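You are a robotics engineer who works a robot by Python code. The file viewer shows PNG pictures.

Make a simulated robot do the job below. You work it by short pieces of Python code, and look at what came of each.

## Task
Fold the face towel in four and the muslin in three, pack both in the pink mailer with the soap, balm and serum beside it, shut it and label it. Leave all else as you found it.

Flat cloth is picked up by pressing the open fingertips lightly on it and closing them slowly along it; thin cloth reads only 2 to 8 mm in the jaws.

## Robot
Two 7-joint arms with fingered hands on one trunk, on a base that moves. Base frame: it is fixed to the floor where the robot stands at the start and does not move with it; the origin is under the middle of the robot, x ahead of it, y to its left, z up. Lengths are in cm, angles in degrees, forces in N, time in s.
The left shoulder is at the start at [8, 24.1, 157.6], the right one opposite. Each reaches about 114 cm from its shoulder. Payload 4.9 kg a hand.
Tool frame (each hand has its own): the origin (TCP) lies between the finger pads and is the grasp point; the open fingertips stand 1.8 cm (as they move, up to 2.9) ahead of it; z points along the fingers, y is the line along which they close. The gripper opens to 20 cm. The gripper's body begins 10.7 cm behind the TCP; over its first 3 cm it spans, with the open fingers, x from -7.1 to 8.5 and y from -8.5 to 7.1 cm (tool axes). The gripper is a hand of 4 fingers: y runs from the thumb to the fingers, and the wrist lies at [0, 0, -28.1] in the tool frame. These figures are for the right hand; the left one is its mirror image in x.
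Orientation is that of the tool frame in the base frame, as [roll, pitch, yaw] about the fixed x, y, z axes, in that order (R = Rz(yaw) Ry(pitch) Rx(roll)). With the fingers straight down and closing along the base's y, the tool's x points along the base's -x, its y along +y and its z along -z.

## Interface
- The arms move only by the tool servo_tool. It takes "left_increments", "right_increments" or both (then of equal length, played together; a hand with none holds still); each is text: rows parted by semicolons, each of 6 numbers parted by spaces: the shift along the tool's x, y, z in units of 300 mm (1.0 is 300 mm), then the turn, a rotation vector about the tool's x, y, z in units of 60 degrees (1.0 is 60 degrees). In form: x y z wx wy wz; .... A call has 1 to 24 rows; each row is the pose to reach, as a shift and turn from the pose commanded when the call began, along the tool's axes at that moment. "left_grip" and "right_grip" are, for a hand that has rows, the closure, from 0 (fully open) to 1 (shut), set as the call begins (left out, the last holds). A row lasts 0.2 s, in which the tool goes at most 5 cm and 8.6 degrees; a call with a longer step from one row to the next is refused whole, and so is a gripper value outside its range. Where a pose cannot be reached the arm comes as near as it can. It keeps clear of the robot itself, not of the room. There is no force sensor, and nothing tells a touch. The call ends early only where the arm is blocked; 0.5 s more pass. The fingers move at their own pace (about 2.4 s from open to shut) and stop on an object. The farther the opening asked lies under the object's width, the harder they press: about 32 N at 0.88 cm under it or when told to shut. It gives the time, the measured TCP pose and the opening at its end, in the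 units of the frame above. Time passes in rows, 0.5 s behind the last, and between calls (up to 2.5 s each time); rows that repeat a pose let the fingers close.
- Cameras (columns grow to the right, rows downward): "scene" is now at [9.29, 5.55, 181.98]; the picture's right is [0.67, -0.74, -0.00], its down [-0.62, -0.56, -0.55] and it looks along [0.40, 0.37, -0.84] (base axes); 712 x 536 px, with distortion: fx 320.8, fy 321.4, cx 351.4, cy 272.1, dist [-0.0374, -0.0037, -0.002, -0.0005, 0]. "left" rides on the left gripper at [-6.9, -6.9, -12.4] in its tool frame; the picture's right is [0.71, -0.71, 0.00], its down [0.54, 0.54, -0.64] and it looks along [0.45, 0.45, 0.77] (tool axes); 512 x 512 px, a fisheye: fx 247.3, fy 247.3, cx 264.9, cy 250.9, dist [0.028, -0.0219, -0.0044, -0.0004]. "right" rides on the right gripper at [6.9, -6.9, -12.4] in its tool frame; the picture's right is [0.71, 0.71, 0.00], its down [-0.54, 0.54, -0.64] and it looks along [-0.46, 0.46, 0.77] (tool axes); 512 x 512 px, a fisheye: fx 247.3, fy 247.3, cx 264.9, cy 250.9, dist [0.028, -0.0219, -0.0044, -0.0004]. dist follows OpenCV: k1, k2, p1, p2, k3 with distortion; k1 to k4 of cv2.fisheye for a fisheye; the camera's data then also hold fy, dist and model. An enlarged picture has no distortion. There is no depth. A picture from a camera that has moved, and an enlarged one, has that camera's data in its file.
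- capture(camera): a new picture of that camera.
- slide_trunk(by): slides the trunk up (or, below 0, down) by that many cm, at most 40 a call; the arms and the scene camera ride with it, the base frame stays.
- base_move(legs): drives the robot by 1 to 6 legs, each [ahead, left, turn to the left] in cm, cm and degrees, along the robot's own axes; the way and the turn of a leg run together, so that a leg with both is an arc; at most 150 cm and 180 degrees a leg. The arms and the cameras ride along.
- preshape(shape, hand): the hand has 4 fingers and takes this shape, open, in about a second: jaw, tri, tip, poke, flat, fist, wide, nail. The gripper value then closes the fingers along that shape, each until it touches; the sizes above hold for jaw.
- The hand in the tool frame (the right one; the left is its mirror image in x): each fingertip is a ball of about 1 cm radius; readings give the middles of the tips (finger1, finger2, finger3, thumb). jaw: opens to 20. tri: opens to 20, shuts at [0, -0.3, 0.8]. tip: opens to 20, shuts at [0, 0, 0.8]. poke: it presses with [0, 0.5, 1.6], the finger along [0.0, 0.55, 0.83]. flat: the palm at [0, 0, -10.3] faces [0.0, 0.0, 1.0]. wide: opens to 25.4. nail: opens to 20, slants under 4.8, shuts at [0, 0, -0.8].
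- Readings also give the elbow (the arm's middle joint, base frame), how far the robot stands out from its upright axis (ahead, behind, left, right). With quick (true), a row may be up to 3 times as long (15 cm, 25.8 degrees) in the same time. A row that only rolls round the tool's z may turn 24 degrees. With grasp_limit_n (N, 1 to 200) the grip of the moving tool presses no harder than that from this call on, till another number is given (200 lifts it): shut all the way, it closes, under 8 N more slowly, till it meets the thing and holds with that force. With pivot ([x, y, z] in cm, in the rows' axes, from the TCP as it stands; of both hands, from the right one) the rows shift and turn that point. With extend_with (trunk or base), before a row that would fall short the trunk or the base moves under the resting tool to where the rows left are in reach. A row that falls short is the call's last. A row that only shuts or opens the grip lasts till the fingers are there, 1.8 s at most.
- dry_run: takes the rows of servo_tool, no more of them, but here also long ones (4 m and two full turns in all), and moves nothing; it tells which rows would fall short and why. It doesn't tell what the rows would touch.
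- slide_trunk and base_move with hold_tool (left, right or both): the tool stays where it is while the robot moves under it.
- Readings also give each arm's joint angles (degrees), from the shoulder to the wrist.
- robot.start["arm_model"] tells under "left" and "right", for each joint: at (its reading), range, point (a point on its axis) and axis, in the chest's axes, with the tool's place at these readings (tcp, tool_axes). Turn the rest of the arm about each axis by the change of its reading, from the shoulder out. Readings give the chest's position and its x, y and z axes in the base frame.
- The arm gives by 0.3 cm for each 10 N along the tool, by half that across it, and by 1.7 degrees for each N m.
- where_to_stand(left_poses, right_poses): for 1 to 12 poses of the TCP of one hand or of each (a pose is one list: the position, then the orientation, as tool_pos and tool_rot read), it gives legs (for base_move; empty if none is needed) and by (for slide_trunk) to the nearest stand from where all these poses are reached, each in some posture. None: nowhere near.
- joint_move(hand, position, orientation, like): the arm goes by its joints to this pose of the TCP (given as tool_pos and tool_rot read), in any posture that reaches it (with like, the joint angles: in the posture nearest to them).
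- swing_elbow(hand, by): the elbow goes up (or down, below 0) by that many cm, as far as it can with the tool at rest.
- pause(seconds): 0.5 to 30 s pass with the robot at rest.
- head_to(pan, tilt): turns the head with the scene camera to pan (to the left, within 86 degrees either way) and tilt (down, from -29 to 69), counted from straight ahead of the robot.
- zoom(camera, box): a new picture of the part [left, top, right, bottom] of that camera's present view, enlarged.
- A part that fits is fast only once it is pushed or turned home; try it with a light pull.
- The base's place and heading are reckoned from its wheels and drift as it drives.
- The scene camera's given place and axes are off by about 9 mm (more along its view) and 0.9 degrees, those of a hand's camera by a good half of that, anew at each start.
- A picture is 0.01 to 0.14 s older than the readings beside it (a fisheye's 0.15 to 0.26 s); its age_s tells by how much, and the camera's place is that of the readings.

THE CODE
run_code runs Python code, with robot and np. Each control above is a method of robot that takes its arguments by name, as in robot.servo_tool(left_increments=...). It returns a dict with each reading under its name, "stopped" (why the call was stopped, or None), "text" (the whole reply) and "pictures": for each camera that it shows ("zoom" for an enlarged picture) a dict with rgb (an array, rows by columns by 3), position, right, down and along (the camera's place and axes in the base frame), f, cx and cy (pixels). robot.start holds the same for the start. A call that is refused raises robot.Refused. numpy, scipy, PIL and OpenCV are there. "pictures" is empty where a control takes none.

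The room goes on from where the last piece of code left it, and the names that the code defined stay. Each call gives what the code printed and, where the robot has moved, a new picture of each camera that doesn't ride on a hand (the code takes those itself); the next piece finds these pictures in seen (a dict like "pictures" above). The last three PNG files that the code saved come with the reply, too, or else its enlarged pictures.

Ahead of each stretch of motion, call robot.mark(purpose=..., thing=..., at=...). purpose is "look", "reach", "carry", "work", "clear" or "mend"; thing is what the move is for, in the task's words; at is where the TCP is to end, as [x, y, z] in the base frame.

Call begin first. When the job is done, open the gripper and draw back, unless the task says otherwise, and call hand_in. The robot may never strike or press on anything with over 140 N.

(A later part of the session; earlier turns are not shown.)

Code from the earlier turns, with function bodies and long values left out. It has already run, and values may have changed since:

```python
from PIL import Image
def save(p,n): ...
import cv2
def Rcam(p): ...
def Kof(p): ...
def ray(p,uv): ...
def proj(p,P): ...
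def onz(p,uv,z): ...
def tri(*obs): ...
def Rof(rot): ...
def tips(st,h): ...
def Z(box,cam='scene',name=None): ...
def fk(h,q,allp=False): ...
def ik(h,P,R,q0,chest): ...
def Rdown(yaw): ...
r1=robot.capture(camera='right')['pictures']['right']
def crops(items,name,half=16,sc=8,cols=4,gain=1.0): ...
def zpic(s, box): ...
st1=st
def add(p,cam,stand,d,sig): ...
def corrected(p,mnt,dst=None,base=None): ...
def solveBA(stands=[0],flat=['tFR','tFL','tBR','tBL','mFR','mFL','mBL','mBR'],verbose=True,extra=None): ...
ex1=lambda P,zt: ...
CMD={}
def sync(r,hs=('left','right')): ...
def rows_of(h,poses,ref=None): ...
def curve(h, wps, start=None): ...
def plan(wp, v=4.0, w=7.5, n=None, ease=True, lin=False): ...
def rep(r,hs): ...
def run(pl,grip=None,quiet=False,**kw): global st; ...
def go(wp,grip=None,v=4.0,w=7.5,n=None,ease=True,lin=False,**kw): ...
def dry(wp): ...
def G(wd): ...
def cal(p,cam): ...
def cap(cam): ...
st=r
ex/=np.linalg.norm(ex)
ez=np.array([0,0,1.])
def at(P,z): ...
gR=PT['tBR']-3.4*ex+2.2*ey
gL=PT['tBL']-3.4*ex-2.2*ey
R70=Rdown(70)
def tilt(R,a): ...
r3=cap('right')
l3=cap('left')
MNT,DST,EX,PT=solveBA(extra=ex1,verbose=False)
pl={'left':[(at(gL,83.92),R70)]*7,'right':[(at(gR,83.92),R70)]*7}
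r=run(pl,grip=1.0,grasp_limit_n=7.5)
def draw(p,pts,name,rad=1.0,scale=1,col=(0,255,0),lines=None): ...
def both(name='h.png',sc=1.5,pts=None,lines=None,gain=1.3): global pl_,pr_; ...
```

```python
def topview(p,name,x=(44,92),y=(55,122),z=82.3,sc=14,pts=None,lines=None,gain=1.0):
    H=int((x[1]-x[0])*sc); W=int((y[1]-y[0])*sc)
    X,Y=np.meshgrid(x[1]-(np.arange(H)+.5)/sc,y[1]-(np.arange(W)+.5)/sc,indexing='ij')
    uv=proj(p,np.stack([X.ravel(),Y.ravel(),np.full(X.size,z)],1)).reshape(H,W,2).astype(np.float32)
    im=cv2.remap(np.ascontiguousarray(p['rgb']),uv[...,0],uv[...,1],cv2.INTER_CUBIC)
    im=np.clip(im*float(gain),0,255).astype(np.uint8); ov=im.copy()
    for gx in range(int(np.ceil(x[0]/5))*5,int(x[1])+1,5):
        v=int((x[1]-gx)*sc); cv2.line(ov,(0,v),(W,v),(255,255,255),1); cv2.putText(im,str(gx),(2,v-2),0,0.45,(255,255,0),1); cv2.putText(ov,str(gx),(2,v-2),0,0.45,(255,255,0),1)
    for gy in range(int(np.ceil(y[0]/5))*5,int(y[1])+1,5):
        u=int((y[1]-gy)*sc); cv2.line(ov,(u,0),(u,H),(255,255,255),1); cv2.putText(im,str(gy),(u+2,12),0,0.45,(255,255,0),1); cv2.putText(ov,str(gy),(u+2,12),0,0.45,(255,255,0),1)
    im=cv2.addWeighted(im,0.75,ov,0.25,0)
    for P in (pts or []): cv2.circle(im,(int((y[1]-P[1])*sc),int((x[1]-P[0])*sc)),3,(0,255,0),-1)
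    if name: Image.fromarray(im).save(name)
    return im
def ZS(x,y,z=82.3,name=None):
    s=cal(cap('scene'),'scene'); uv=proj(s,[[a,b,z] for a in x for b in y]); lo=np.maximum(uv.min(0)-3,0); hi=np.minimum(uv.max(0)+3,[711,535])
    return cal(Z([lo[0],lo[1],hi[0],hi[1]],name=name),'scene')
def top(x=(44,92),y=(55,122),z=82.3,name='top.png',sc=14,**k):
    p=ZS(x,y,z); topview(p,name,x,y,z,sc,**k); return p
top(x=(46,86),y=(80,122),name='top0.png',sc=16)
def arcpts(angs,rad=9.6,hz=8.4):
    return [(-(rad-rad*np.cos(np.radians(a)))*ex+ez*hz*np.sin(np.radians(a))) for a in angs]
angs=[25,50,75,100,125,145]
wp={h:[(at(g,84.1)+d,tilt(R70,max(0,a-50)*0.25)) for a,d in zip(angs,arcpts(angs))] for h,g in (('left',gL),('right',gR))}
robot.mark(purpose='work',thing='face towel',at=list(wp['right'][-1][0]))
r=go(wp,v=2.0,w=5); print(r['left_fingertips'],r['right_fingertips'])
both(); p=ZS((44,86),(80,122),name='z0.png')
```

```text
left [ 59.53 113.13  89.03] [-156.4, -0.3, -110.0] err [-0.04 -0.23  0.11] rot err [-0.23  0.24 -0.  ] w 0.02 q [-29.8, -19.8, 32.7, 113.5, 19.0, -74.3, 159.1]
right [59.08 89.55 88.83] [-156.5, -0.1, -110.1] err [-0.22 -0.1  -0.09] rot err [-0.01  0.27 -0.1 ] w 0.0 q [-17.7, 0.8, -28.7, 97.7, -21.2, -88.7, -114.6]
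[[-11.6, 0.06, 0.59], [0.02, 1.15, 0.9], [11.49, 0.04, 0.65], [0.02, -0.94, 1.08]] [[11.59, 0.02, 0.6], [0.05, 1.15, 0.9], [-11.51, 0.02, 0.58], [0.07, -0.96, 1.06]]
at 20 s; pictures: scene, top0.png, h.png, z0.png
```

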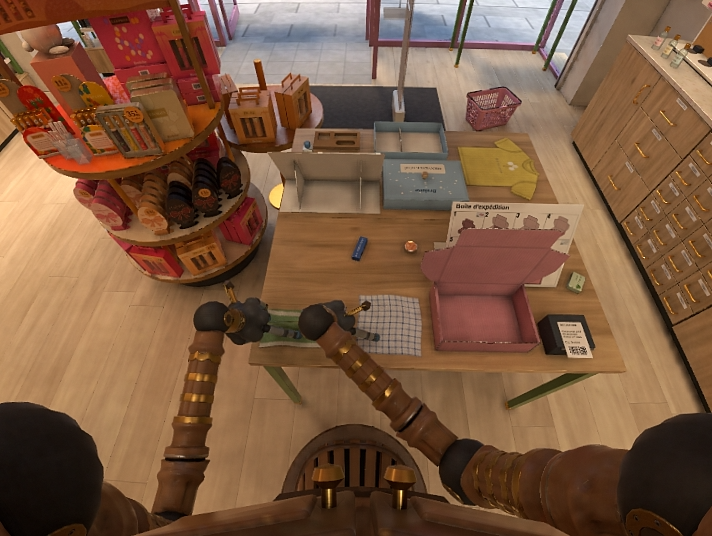

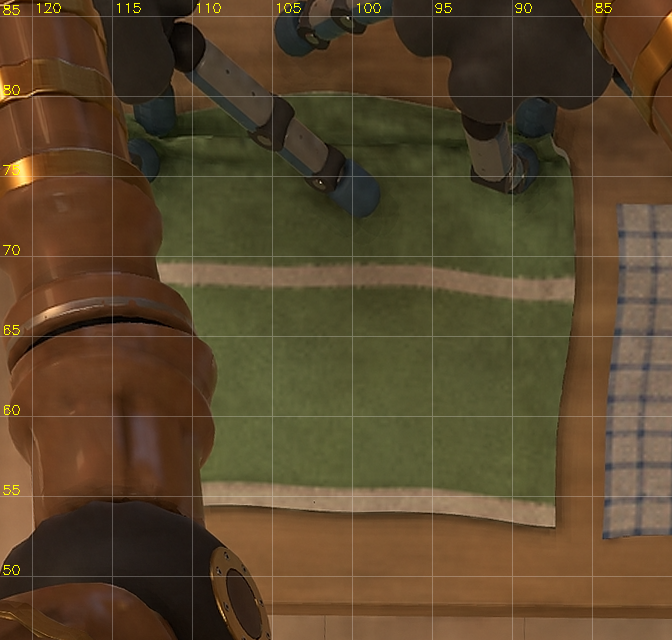

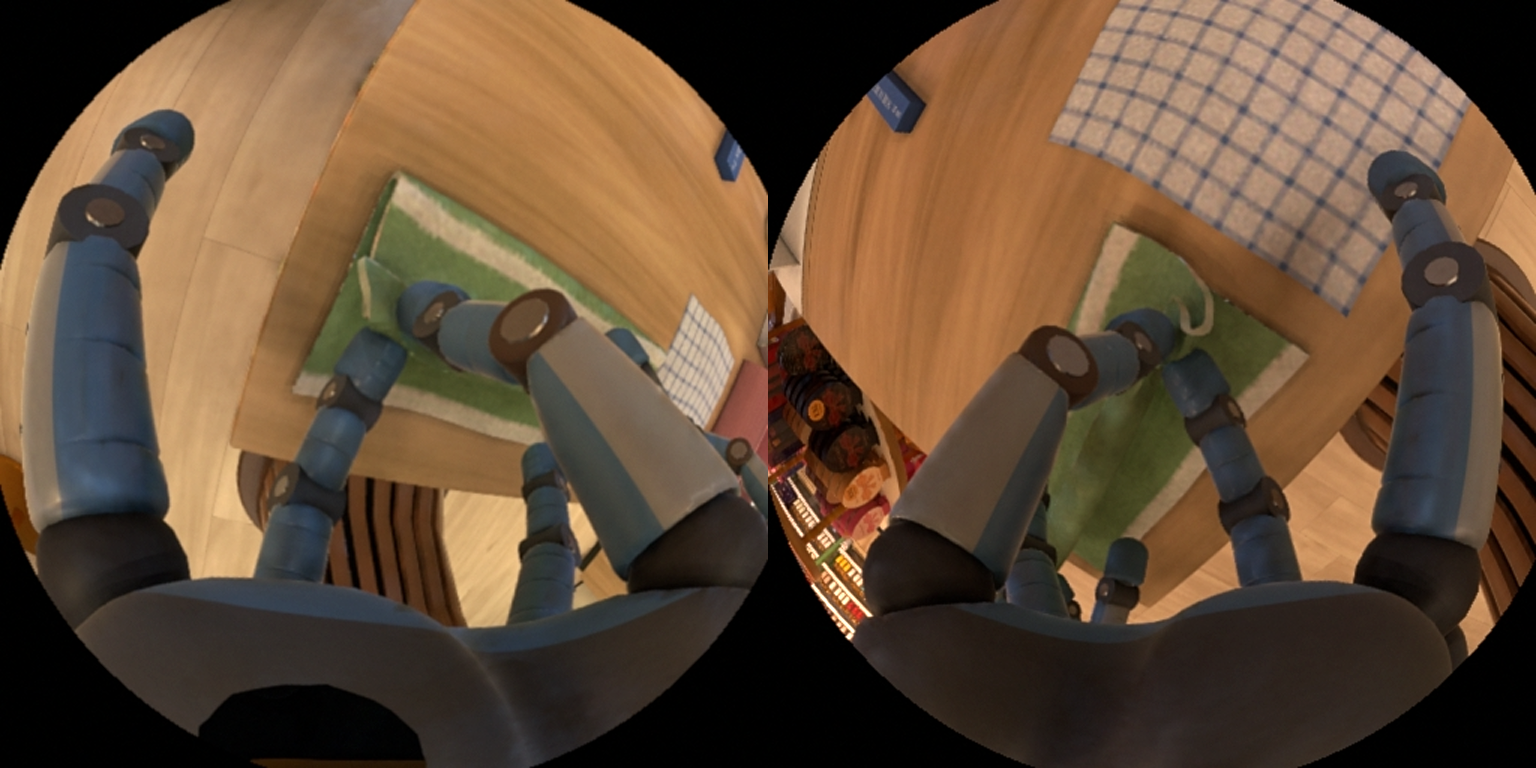

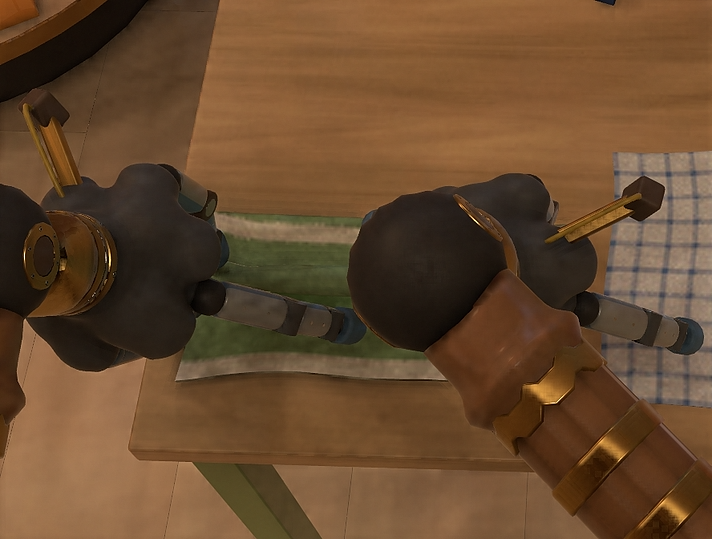

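```python
cr=cal(pr_,'right'); cl=cal(pl_,'left')
print('FR',onz(cr,((1308-768)/1.5,352/1.5),82.3),'crease R',onz(cr,((1114-768)/1.5,223/1.5),82.7))
print('FL',onz(cl,(294/1.5,391/1.5),82.3),'crease L',onz(cl,(396/1.5,172/1.5),82.7))
print('scene FL',onz(p,(176,380),82.3),'crease',onz(p,(290,215),82.8),onz(p,(290,232),83.2))
a=robot.zoom(camera='right',box=[190,120,370,300])['pictures']['zoom']; b=robot.zoom(camera='left',box=[180,100,360,280])['pictures']['zoom']
Image.fromarray(np.clip(np.hstack([b['rgb'],a['rgb']])*1.5,0,255).astype(np.uint8)).save('z0.png')
```

```text
FR [53.21 87.48 82.3 ] crease R [66.57 86.64 82.7 ]
FL [ 53.37 115.59  82.3 ] crease L [ 66.77 114.79  82.7 ]
scene FL [ 53.58 115.4   82.3 ] crease [ 66.87 108.67  82.8 ] [ 65.23 108.38  83.2 ]
at 20 s; pictures: z0.png
```

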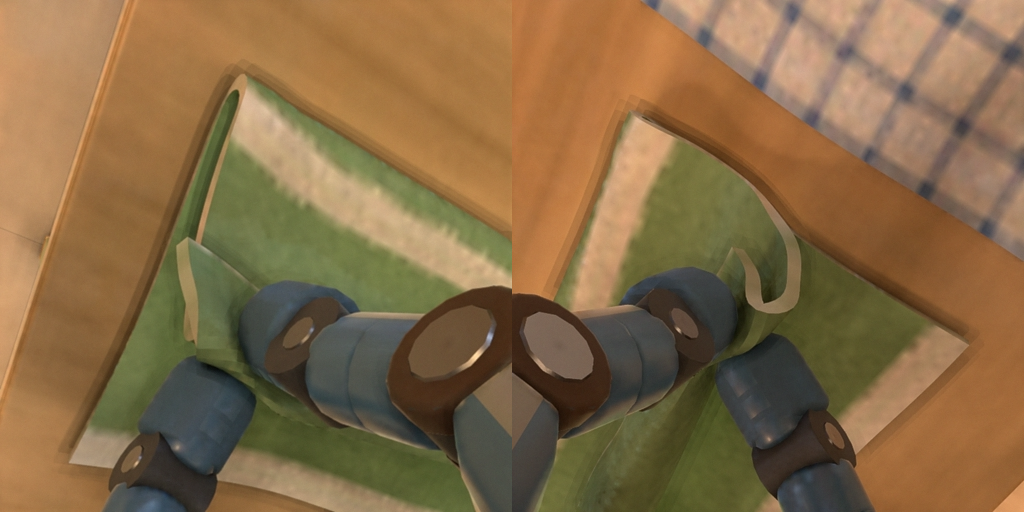

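```python
eR=np.array([58.6,89.55,85.05]); eL=np.array([58.8,113.4,85.05])
robot.mark(purpose='work',thing='face towel',at=list(eR))
r=go({'left':[(eL,R70)],'right':[(eR,R70)]},v=1.5,w=6)
both('h0.png')
pl=plan({'left':[(eL-1.6*ex+[0,0,-.15],R70)],'right':[(eR-1.6*ex+[0,0,-.15],R70)]},n=3,ease=False)
r=run(pl,grip=G(3.2)); print(r['left_fingertips'],r['right_fingertips'])
both('h.png'); p=ZS((44,76),(80,122),name='z0.png')
```

```text
left [ 58.74 113.16  85.25] [-180.0, 0.2, -110.1] err [-0.06 -0.24  0.2 ] rot err [ 0.19 -0.07 -0.1 ] w 0.02 q [-32.6, -5.6, 35.7, 101.3, 3.1, -96.5, 157.2]
right [58.25 89.48 85.11] [179.8, 0.0, -109.8] err [-0.35 -0.07  0.06] rot err [0.07 0.19 0.2 ] w 0.0 q [-14.0, 7.4, -23.8, 88.5, 3.2, -95.2, -122.0]
left [ 57.07 113.29  85.19] [-180.0, 0.2, -110.1] err [-0.13 -0.17  0.29] rot err [ 0.19 -0.07 -0.1 ] w 3.38 q [-32.6, -8.0, 34.6, 103.0, 4.3, -96.1, 158.5]
right [56.81 89.52 84.85] [179.8, 0.0, -109.8] err [-0.19 -0.09 -0.05] rot err [0.07 0.19 0.2 ] w 3.65 q [-14.2, 5.6, -24.1, 90.1, 2.4, -95.2, -121.5]
[[-14.48, 0.04, -1.27], [0.07, 2.58, 0.74], [14.2, -0.03, -0.99], [0.03, -2.65, 0.8]] [[14.57, -0.03, -1.26], [0.02, 2.62, 0.79], [-14.56, 0.02, -1.31], [-0.05, -2.86, 0.82]]
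at 24 s; pictures: scene, h0.png, h.png, z0.png
```

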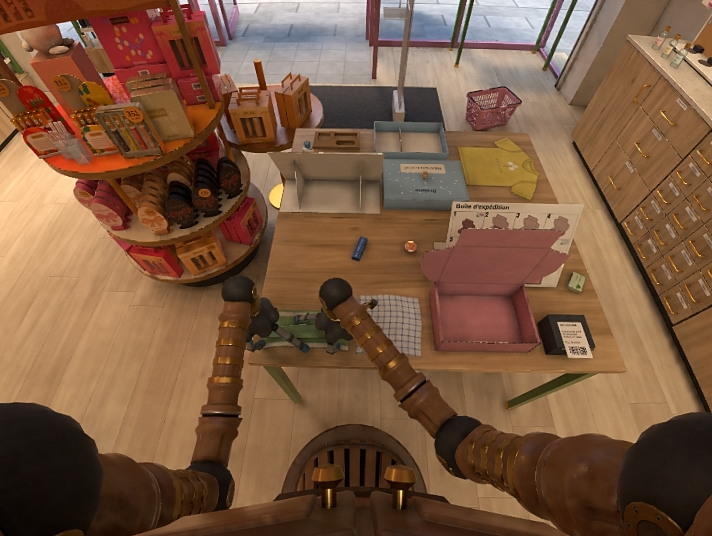

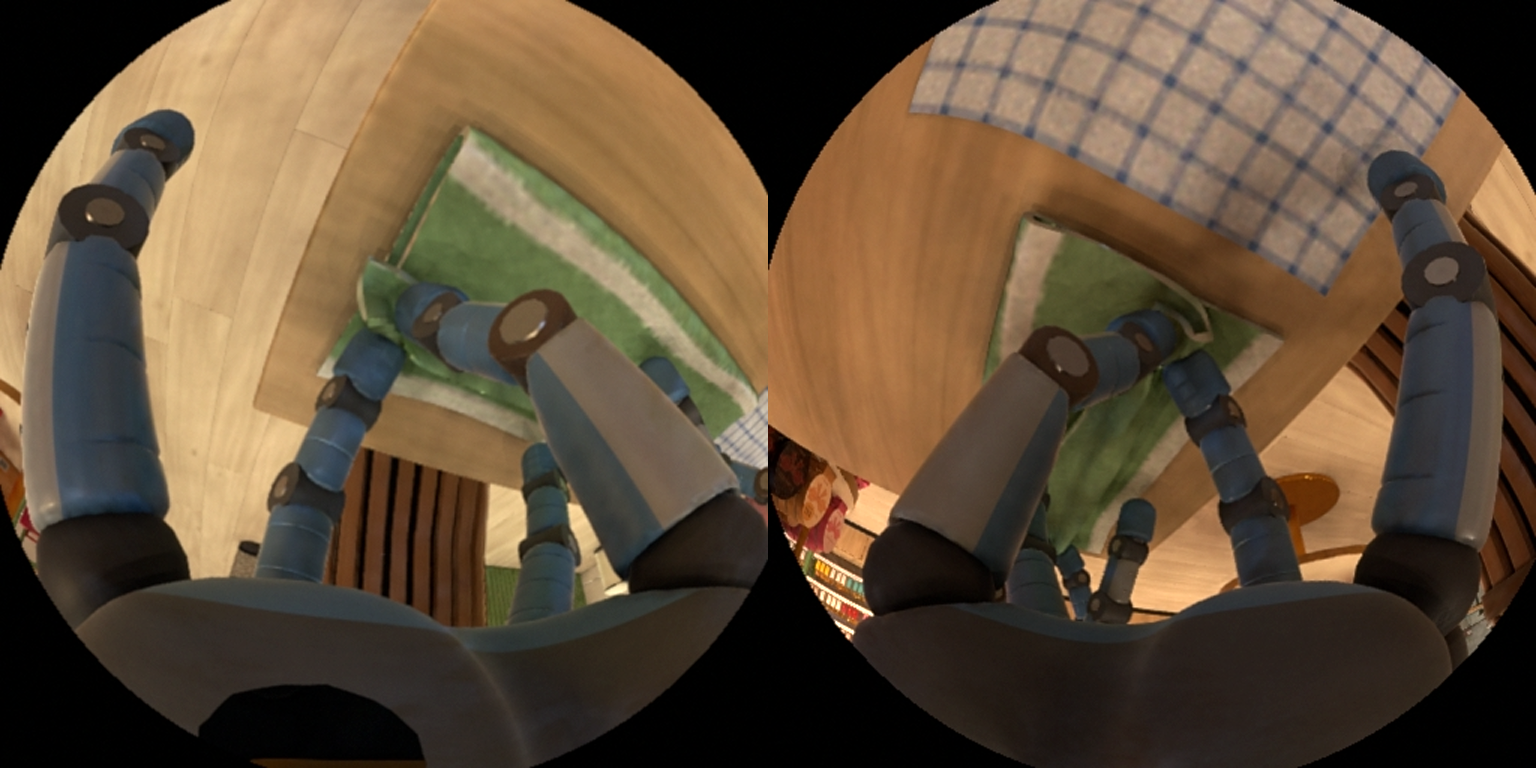

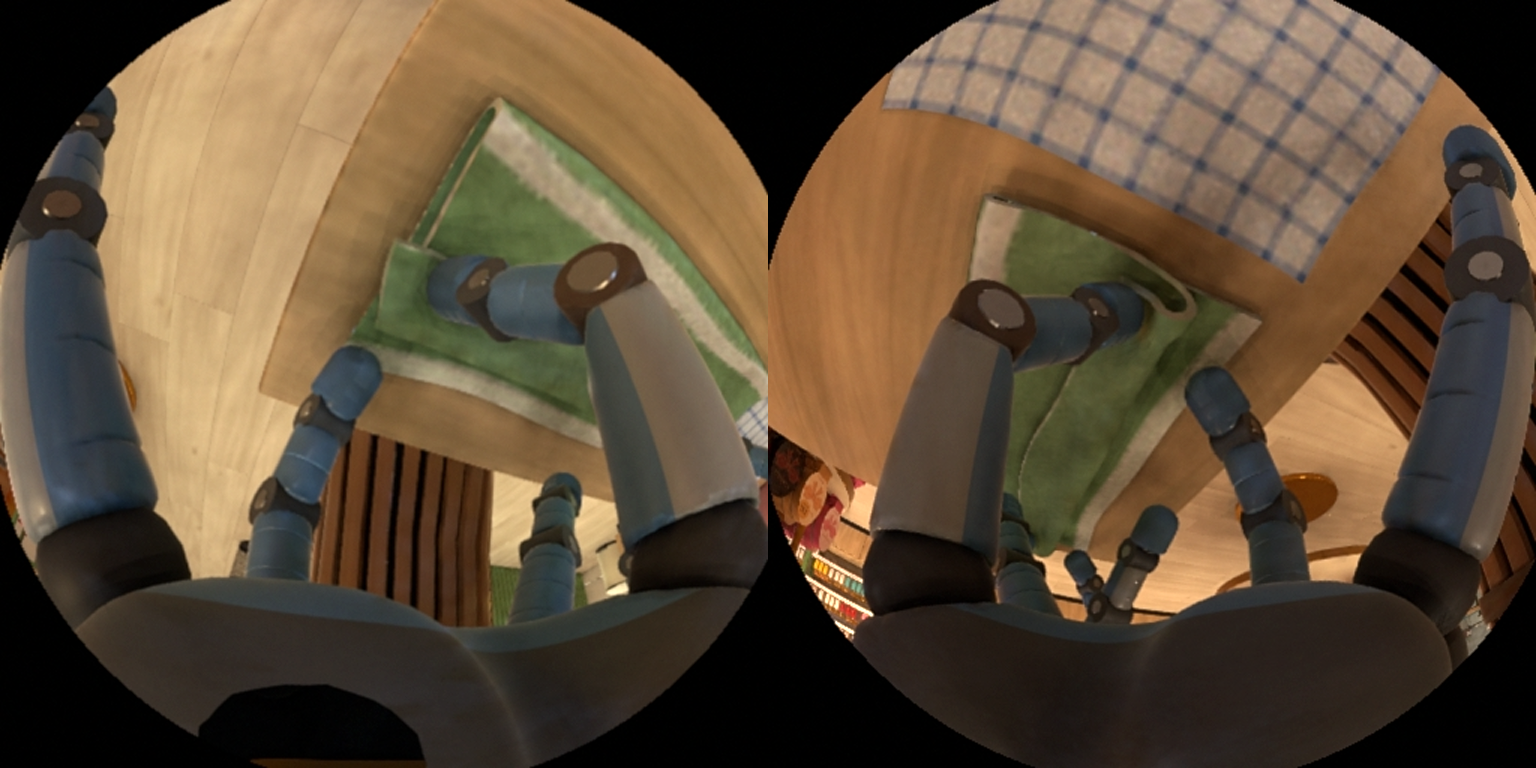

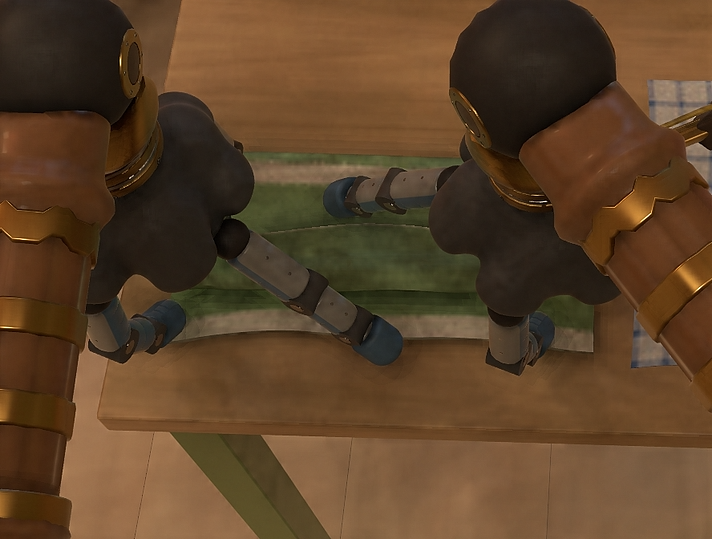

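```python
a=CMD['left'][0]; b=CMD['right'][0]
r=go({'left':[(at(a-0.4*ex,84.5),R70),(at(a-4.5*ex,84.5),R70)],'right':[(at(b-0.4*ex,84.72),R70),(at(b-4.5*ex,84.72),R70)]},v=0.9)
both('h.png'); p=ZS((44,76),(80,122),name='z0.png')
```

```text
left [ 52.62 113.58  84.66] [-179.8, 0.3, -110.0] err [-0.08 -0.03  0.16] rot err [ 0.21 -0.29 -0.  ] w 3.23 q [-33.9, -15.1, 32.7, 107.7, 7.9, -94.5, 162.6]
right [52.17 89.76 84.84] [179.8, 0.0, -109.8] err [-0.33  0.    0.12] rot err [0.07 0.19 0.2 ] w 3.23 q [-14.9, 0.9, -25.0, 95.0, 0.5, -95.7, -120.0]
at 26 s; pictures: scene, h.png, z0.png
```

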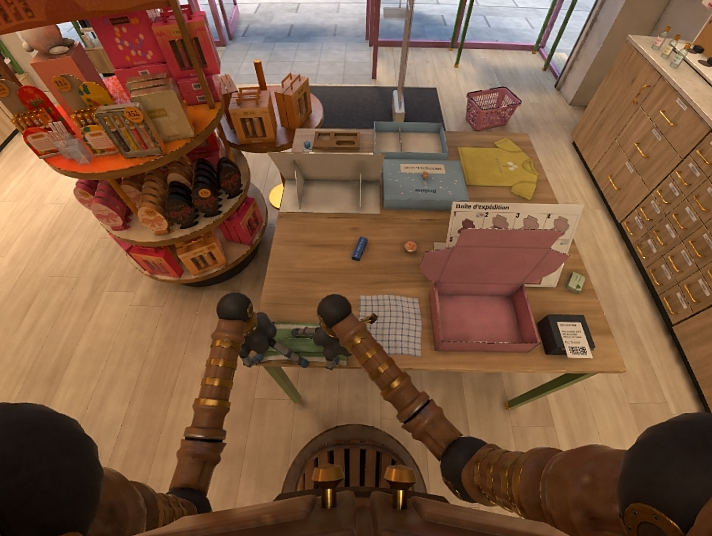

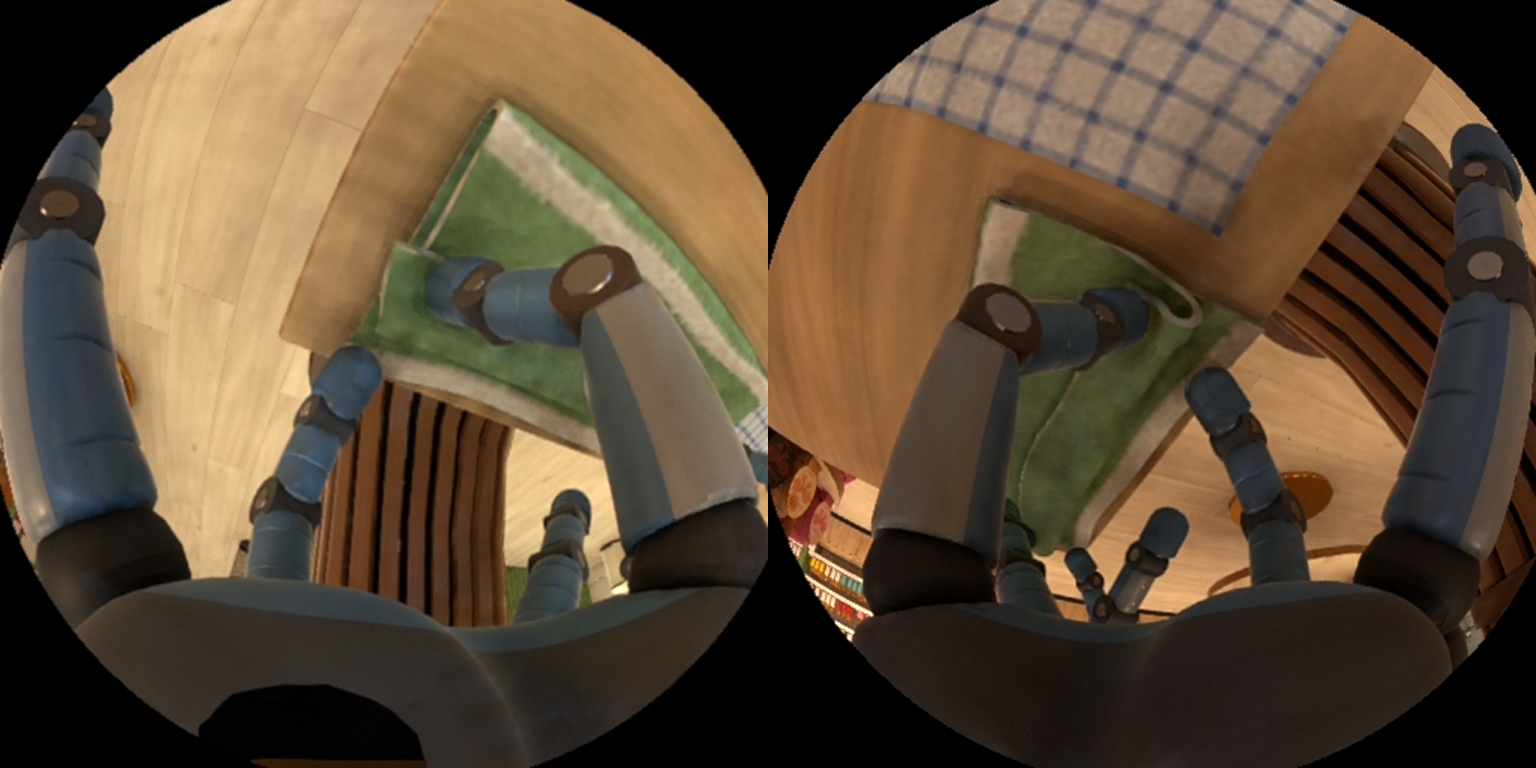

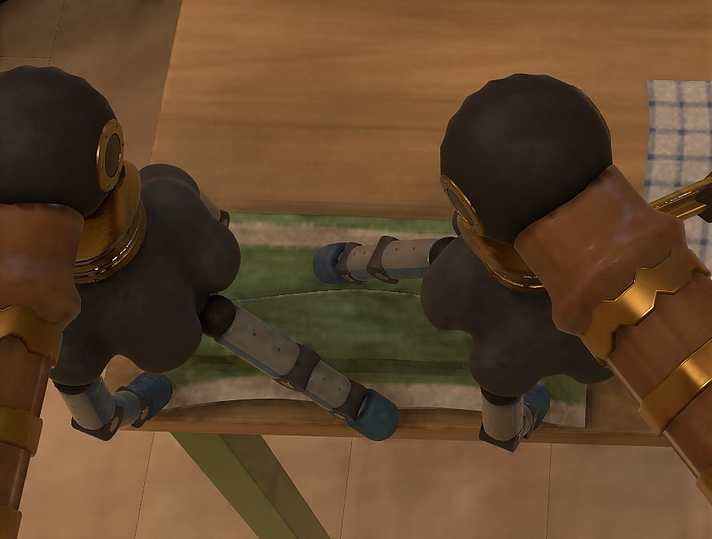

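```python
p=top(x=(44,68),y=(82,122),z=82.7,name='top.png',sc=22)
cr=cal(pr_,'right'); cl=cal(pl_,'left')
for n,c,uv,z in [('R crease',cr,(990-768,198),82.7),('R hem edge',cr,(1130-768,287),83.0),('R hem fold',cr,(1200-768,322),83.0),('R near',cr,(1262-768,326),82.3),('table',cr,(1430-768,70),82),
                 ('L crease',cl,(500,100),82.7),('L hem edge',cl,(396,241),83),('L hem fold',cl,(378,328),83),('table corner',cl,(279,336),82),('table left',cl,(447,0),82)]:
    print(n,onz(c,np.array(uv)/1.5,z))
```

```text
R crease [61.89 86.51 82.7 ]
R hem edge [55.04 87.95 83.  ]
R hem fold [51.57 88.22 83.  ]
R near [48.53 87.44 82.3 ]
table [48.34 72.33 82.  ]
L crease [ 62.21 114.55  82.7 ]
L hem edge [ 55.65 115.38  83.  ]
L hem fold [ 51.76 114.37  83.  ]
table corner [ 48.69 118.36  82.  ]
table left [ 65.08 117.97  82.  ]
at 26 s; pictures: top.png
```

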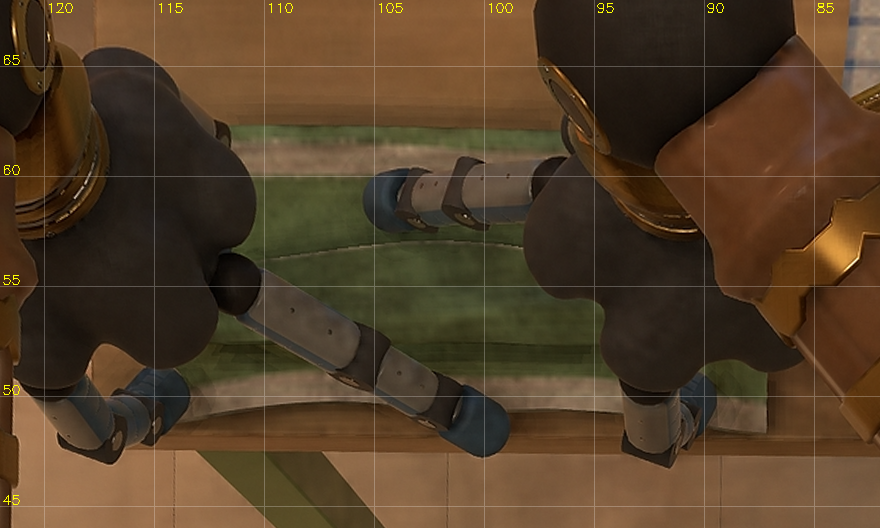

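```python
a=CMD['left'][0]; b=CMD['right'][0]
pR=np.array([59.7+2.45,90.6-.9,0]); pL=np.array([59.9+2.45,112.8-.9,0])
robot.mark(purpose='mend',thing='face towel',at=[54.6,89.7,84.3])
r=go({'left':[(at(a,86.8),R70),(at((a+pL)/2,87.6),R70),(at(pL,86.5),R70),(at(pL,84.1),R70)],'right':[(at(b,86.8),R70),(at((b+pR)/2,87.6),R70),(at(pR,86.5),R70),(at(pR,84.25),R70)]},v=2.0)
both('h0.png')
```

```text
left [ 62.29 111.77  84.42] [179.9, 0.1, -110.1] err [-0.06 -0.13  0.32] rot err [ 0.13  0.06 -0.1 ] w 3.22 q [-31.6, 0.0, 35.8, 95.3, -0.1, -95.3, 155.5]
right [62.04 89.67 84.39] [179.7, 0.0, -109.8] err [-0.11 -0.03  0.14] rot err [0.1  0.28 0.2 ] w 3.15 q [-13.9, 11.7, -23.4, 82.3, 4.8, -93.0, -122.8]
at 28 s; pictures: scene, h0.png
```

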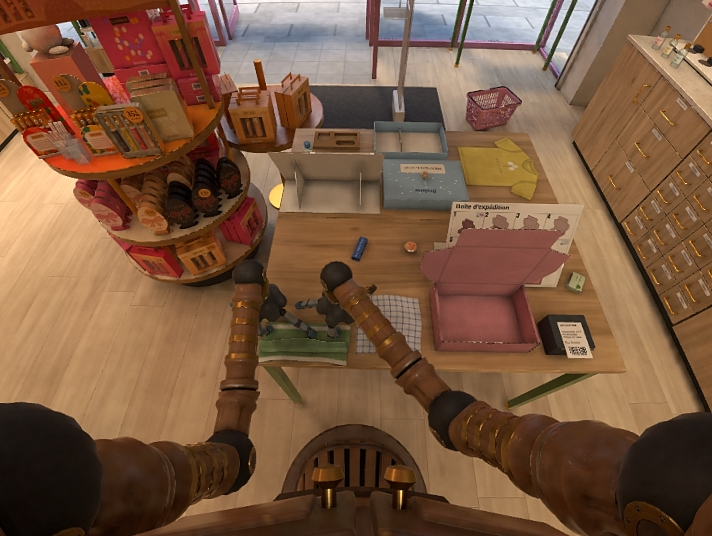

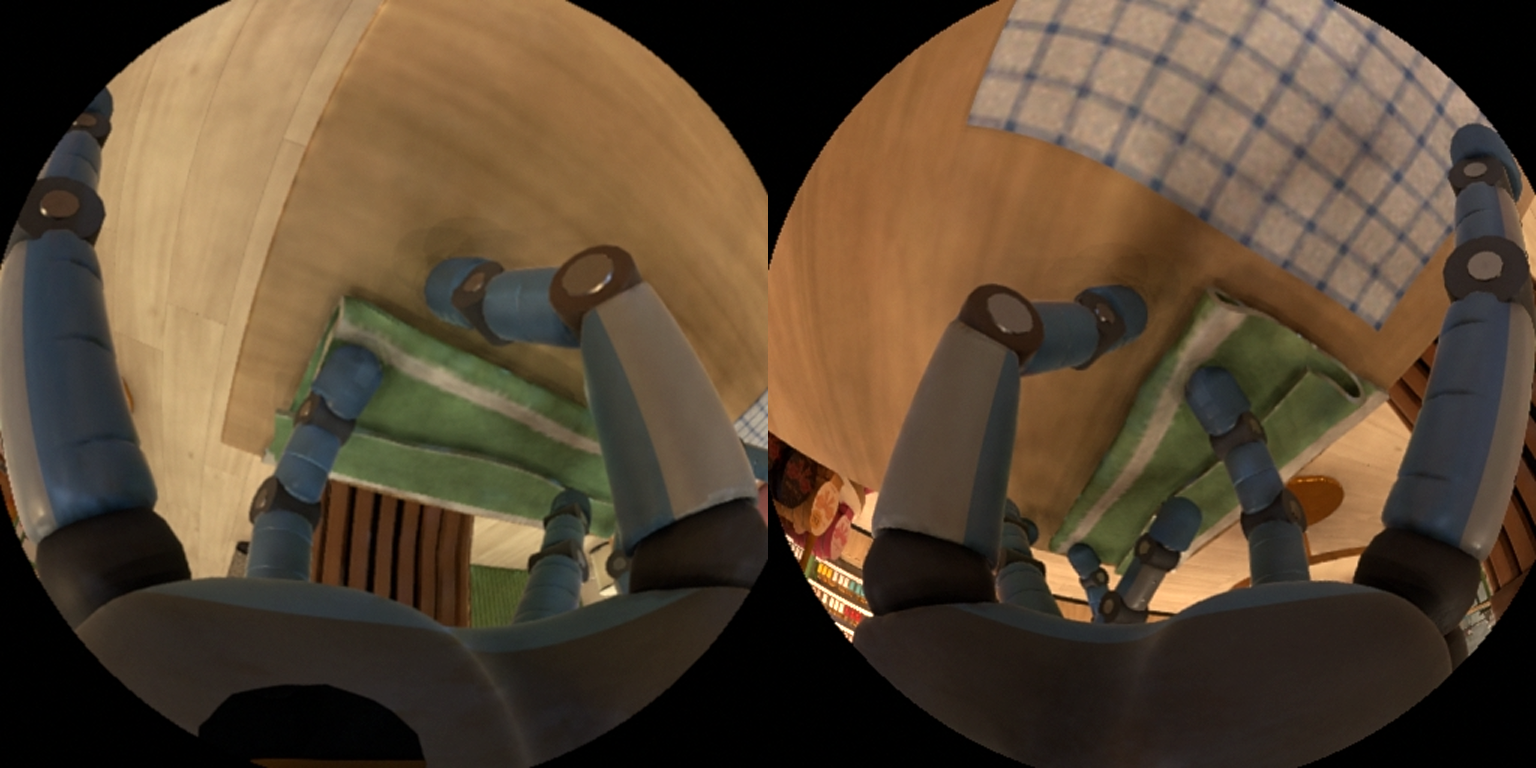

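```python
X=np.array([1.,0,0]); Y=np.array([0,1.,0])
r=go({'left':[(at(pL-7.5*X,84.15),R70)],'right':[(at(pR-7.5*X,84.25),R70)]},v=1.2)
both('h0.png'); p=ZS((38,62),(82,122),name='z0.png')
```

```text
left [ 54.67 111.82  84.37] [180.0, 0.1, -110.1] err [-0.18 -0.08  0.22] rot err [ 0.09 -0.03 -0.1 ] w 3.18 q [-35.5, -11.9, 33.3, 105.0, 6.5, -94.9, 163.0]
right [54.47 89.68 84.38] [179.8, 0.1, -109.8] err [-0.18 -0.02  0.13] rot err [0.16 0.15 0.2 ] w 3.09 q [-14.4, 3.1, -24.6, 92.1, 1.5, -94.9, -120.8]
at 33 s; pictures: scene, h0.png, z0.png
```

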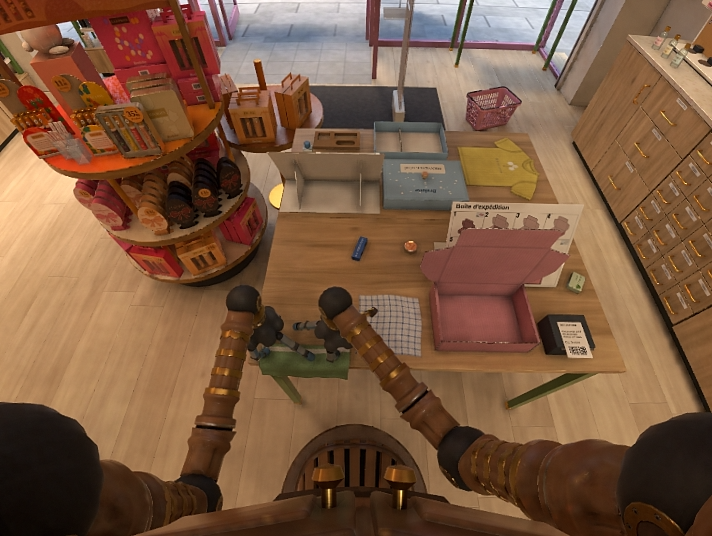

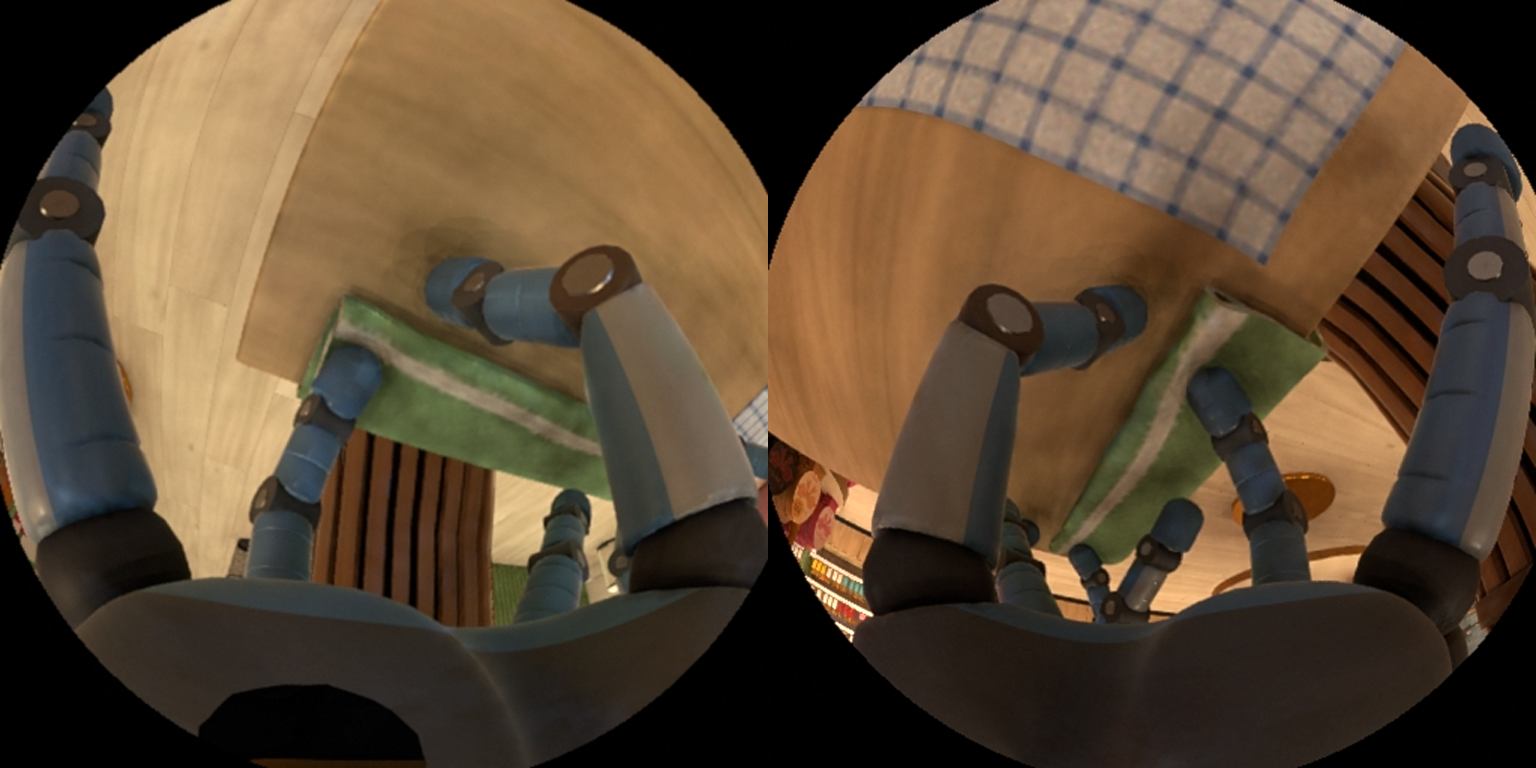

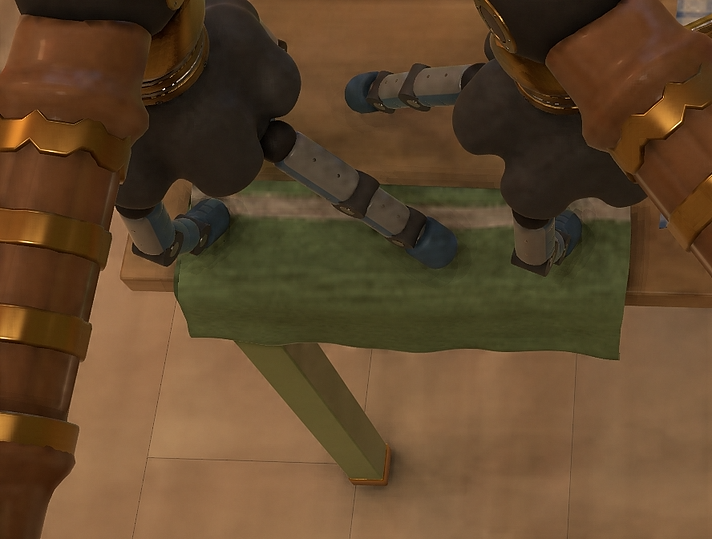

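```python
r=go({'left':[(at(pL+4.5*X,84.15),R70)],'right':[(at(pR+4.5*X,84.25),R70)]},v=1.3)
both('h0.png')
```

```text
left [ 66.84 111.78  84.38] [179.9, 0.0, -110.1] err [-0.01 -0.12  0.23] rot err [ 0.03  0.09 -0.1 ] w 3.27 q [-30.1, 7.1, 38.2, 88.8, -4.4, -94.4, 151.6]
right [66.68 89.7  84.21] [179.6, 0.0, -109.9] err [ 0.03  0.   -0.04] rot err [0.14 0.38 0.1 ] w 3.22 q [-13.6, 17.1, -23.0, 75.2, 6.8, -91.1, -124.2]
at 36 s; pictures: scene, h0.png
```

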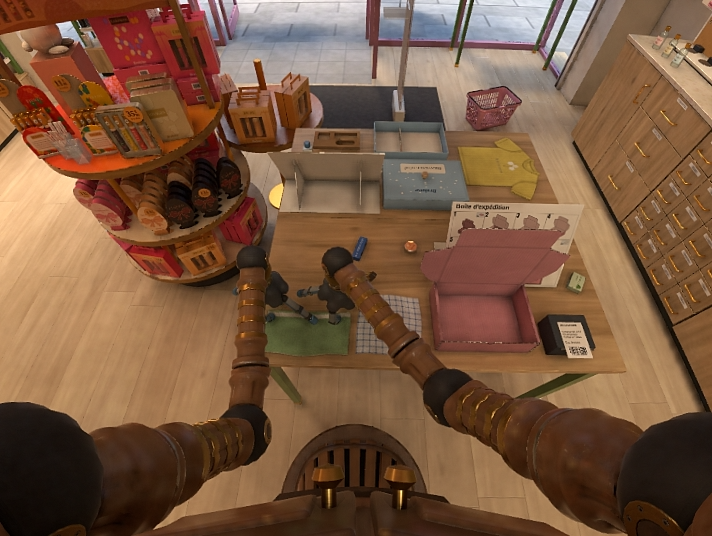

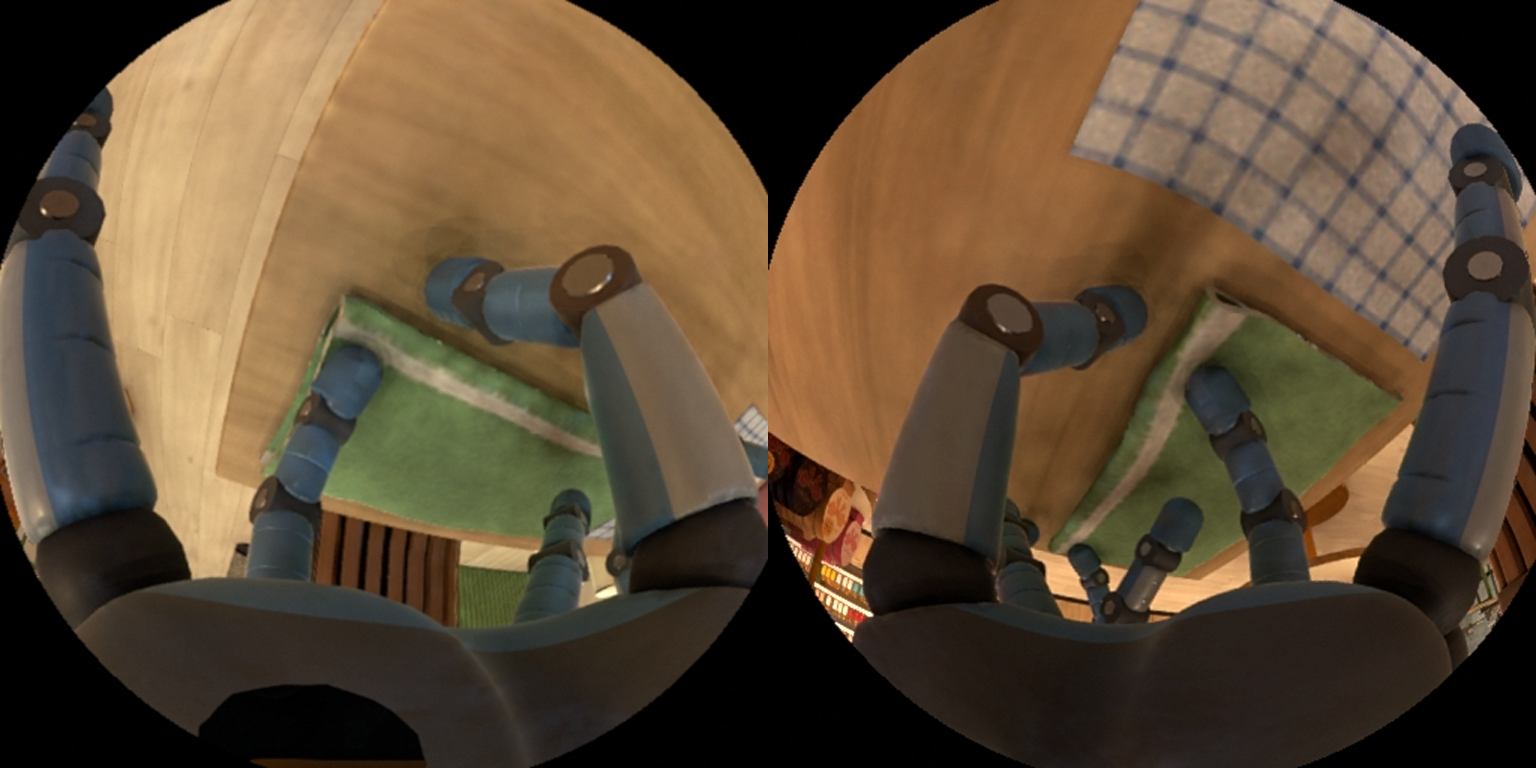

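```python
def toolray(p,S,h,uv):
    o,d=ray(cal(p,h),uv); R=Rof(S[h+'_tool_rot']); P=np.array(S[h+'_tool_pos']); return R.T@(o-P),R.T@d
def onplane(p,S,h,uv,ax,val):
    o,d=toolray(p,S,h,uv); return o+d*(val-o[ax])/d[ax]
for xx in (1.2,1.5):
    print('open3.2 thumb knuckle',onplane(pr_,st,'right',((1007-768)/1.5,308/1.5),0,xx),'dip',onplane(pr_,st,'right',((1103-768)/1.5,312/1.5),0,xx-.2))
    print('open20 thumb knuckle',onplane(r1,st1,'right',(87,179),0,xx),'dip',onplane(r1,st1,'right',(113,127),0,xx-.2))
    print('shut thumb knuckle',onplane(pr_,st,'right',((1065-768)/1.5,355/1.5),0,xx),'dip',onplane(pr_,st,'right',((1143-768)/1.5,340/1.5),0,xx-.2))
    print('finger2 knuckle',onplane(pr_,st,'right',((1297-768)/1.5,505/1.5),0,xx),'dip',onplane(pr_,st,'right',((1255-768)/1.5,428/1.5),0,xx-.2))
    print('side knuckle',onplane(pr_,st,'right',((1486-768)/1.5,263/1.5),1,-xx),'dip',onplane(pr_,st,'right',((1477-768)/1.5,169/1.5),1,-xx+.2))
p=ZS((55,80),(72,118),z=92,name='z0.png')
P=np.array(st['right_tool_pos']);R=Rof(st['right_tool_rot'])
pts=[P+R@np.array(v) for v in [(0,0,-10.7),(4.6,0,-11),(-4.6,0,-11),(0,4.6,-11),(0,-4.6,-11),(0,4.6,-15),(6.9,-6.9,-12.4),(0,0,-28.1)]]
draw(p,pts,'z0.png',rad=2.3)
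```

```text
open3.2 thumb knuckle [ 1.2  -6.72 -4.99] dip [ 1.   -4.05 -1.77]
open20 thumb knuckle [ 1.2  -9.18 -6.  ] dip [  1.   -10.67  -1.98]
shut thumb knuckle [ 1.2  -4.86 -5.14] dip [ 1.   -2.23 -1.54]
finger2 knuckle [ 1.2   6.67 -4.7 ] dip [ 1.    4.65 -1.33]
side knuckle [10.19 -1.2  -6.9 ] dip [13.06 -1.   -3.74]
open3.2 thumb knuckle [ 1.5  -6.73 -5.39] dip [ 1.3  -4.2  -2.32]
open20 thumb knuckle [ 1.5  -9.06 -6.34] dip [  1.3  -10.47  -2.51]
shut thumb knuckle [ 1.5  -4.97 -5.54] dip [ 1.3  -2.48 -2.11]
finger2 knuckle [ 1.5   5.94 -5.12] dip [ 1.3   4.05 -1.91]
side knuckle [10.01 -1.5  -7.19] dip [12.74 -1.3  -4.18]
at 36 s; pictures: z0.png
```

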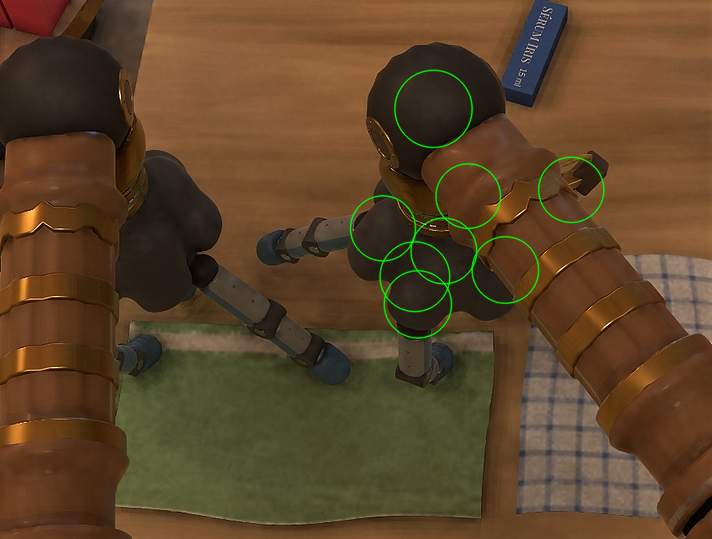

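```python
a=CMD['left'][0]; b=CMD['right'][0]
robot.mark(purpose='clear',thing='face towel',at=list(at(b+[3,-3,0],93)))
r=go({'left':[(at(a,86.5),R70),(at(a+[0,6,0],93),R70)],'right':[(at(b,86.5),R70),(at(b+[3,-3,0],93),R70)]},v=3.0)
robot.mark(purpose='reach',thing='face towel',at=[65,100.5,85])
r=robot.preshape(shape='jaw',hand='right'); r=robot.preshape(shape='jaw',hand='left'); st=r
p=top(x=(46,72),y=(82,120),z=82.5,name='top.png',sc=24)
both('h0.png')
```

```text
left [ 66.8  117.76  93.21] [180.0, 0.0, -110.1] err [-0.05 -0.14  0.21] rot err [ 0.   0.  -0.1] w 3.29 q [-24.6, 9.5, 40.0, 98.9, -6.2, -106.0, 143.0]
right [69.45 86.72 93.13] [179.6, 0.0, -109.9] err [-0.2   0.02  0.13] rot err [0.14 0.38 0.1 ] w 3.19 q [-11.9, 18.6, -19.4, 84.9, 6.4, -102.4, -128.2]
at 40 s; pictures: scene, top.png, h0.png
```

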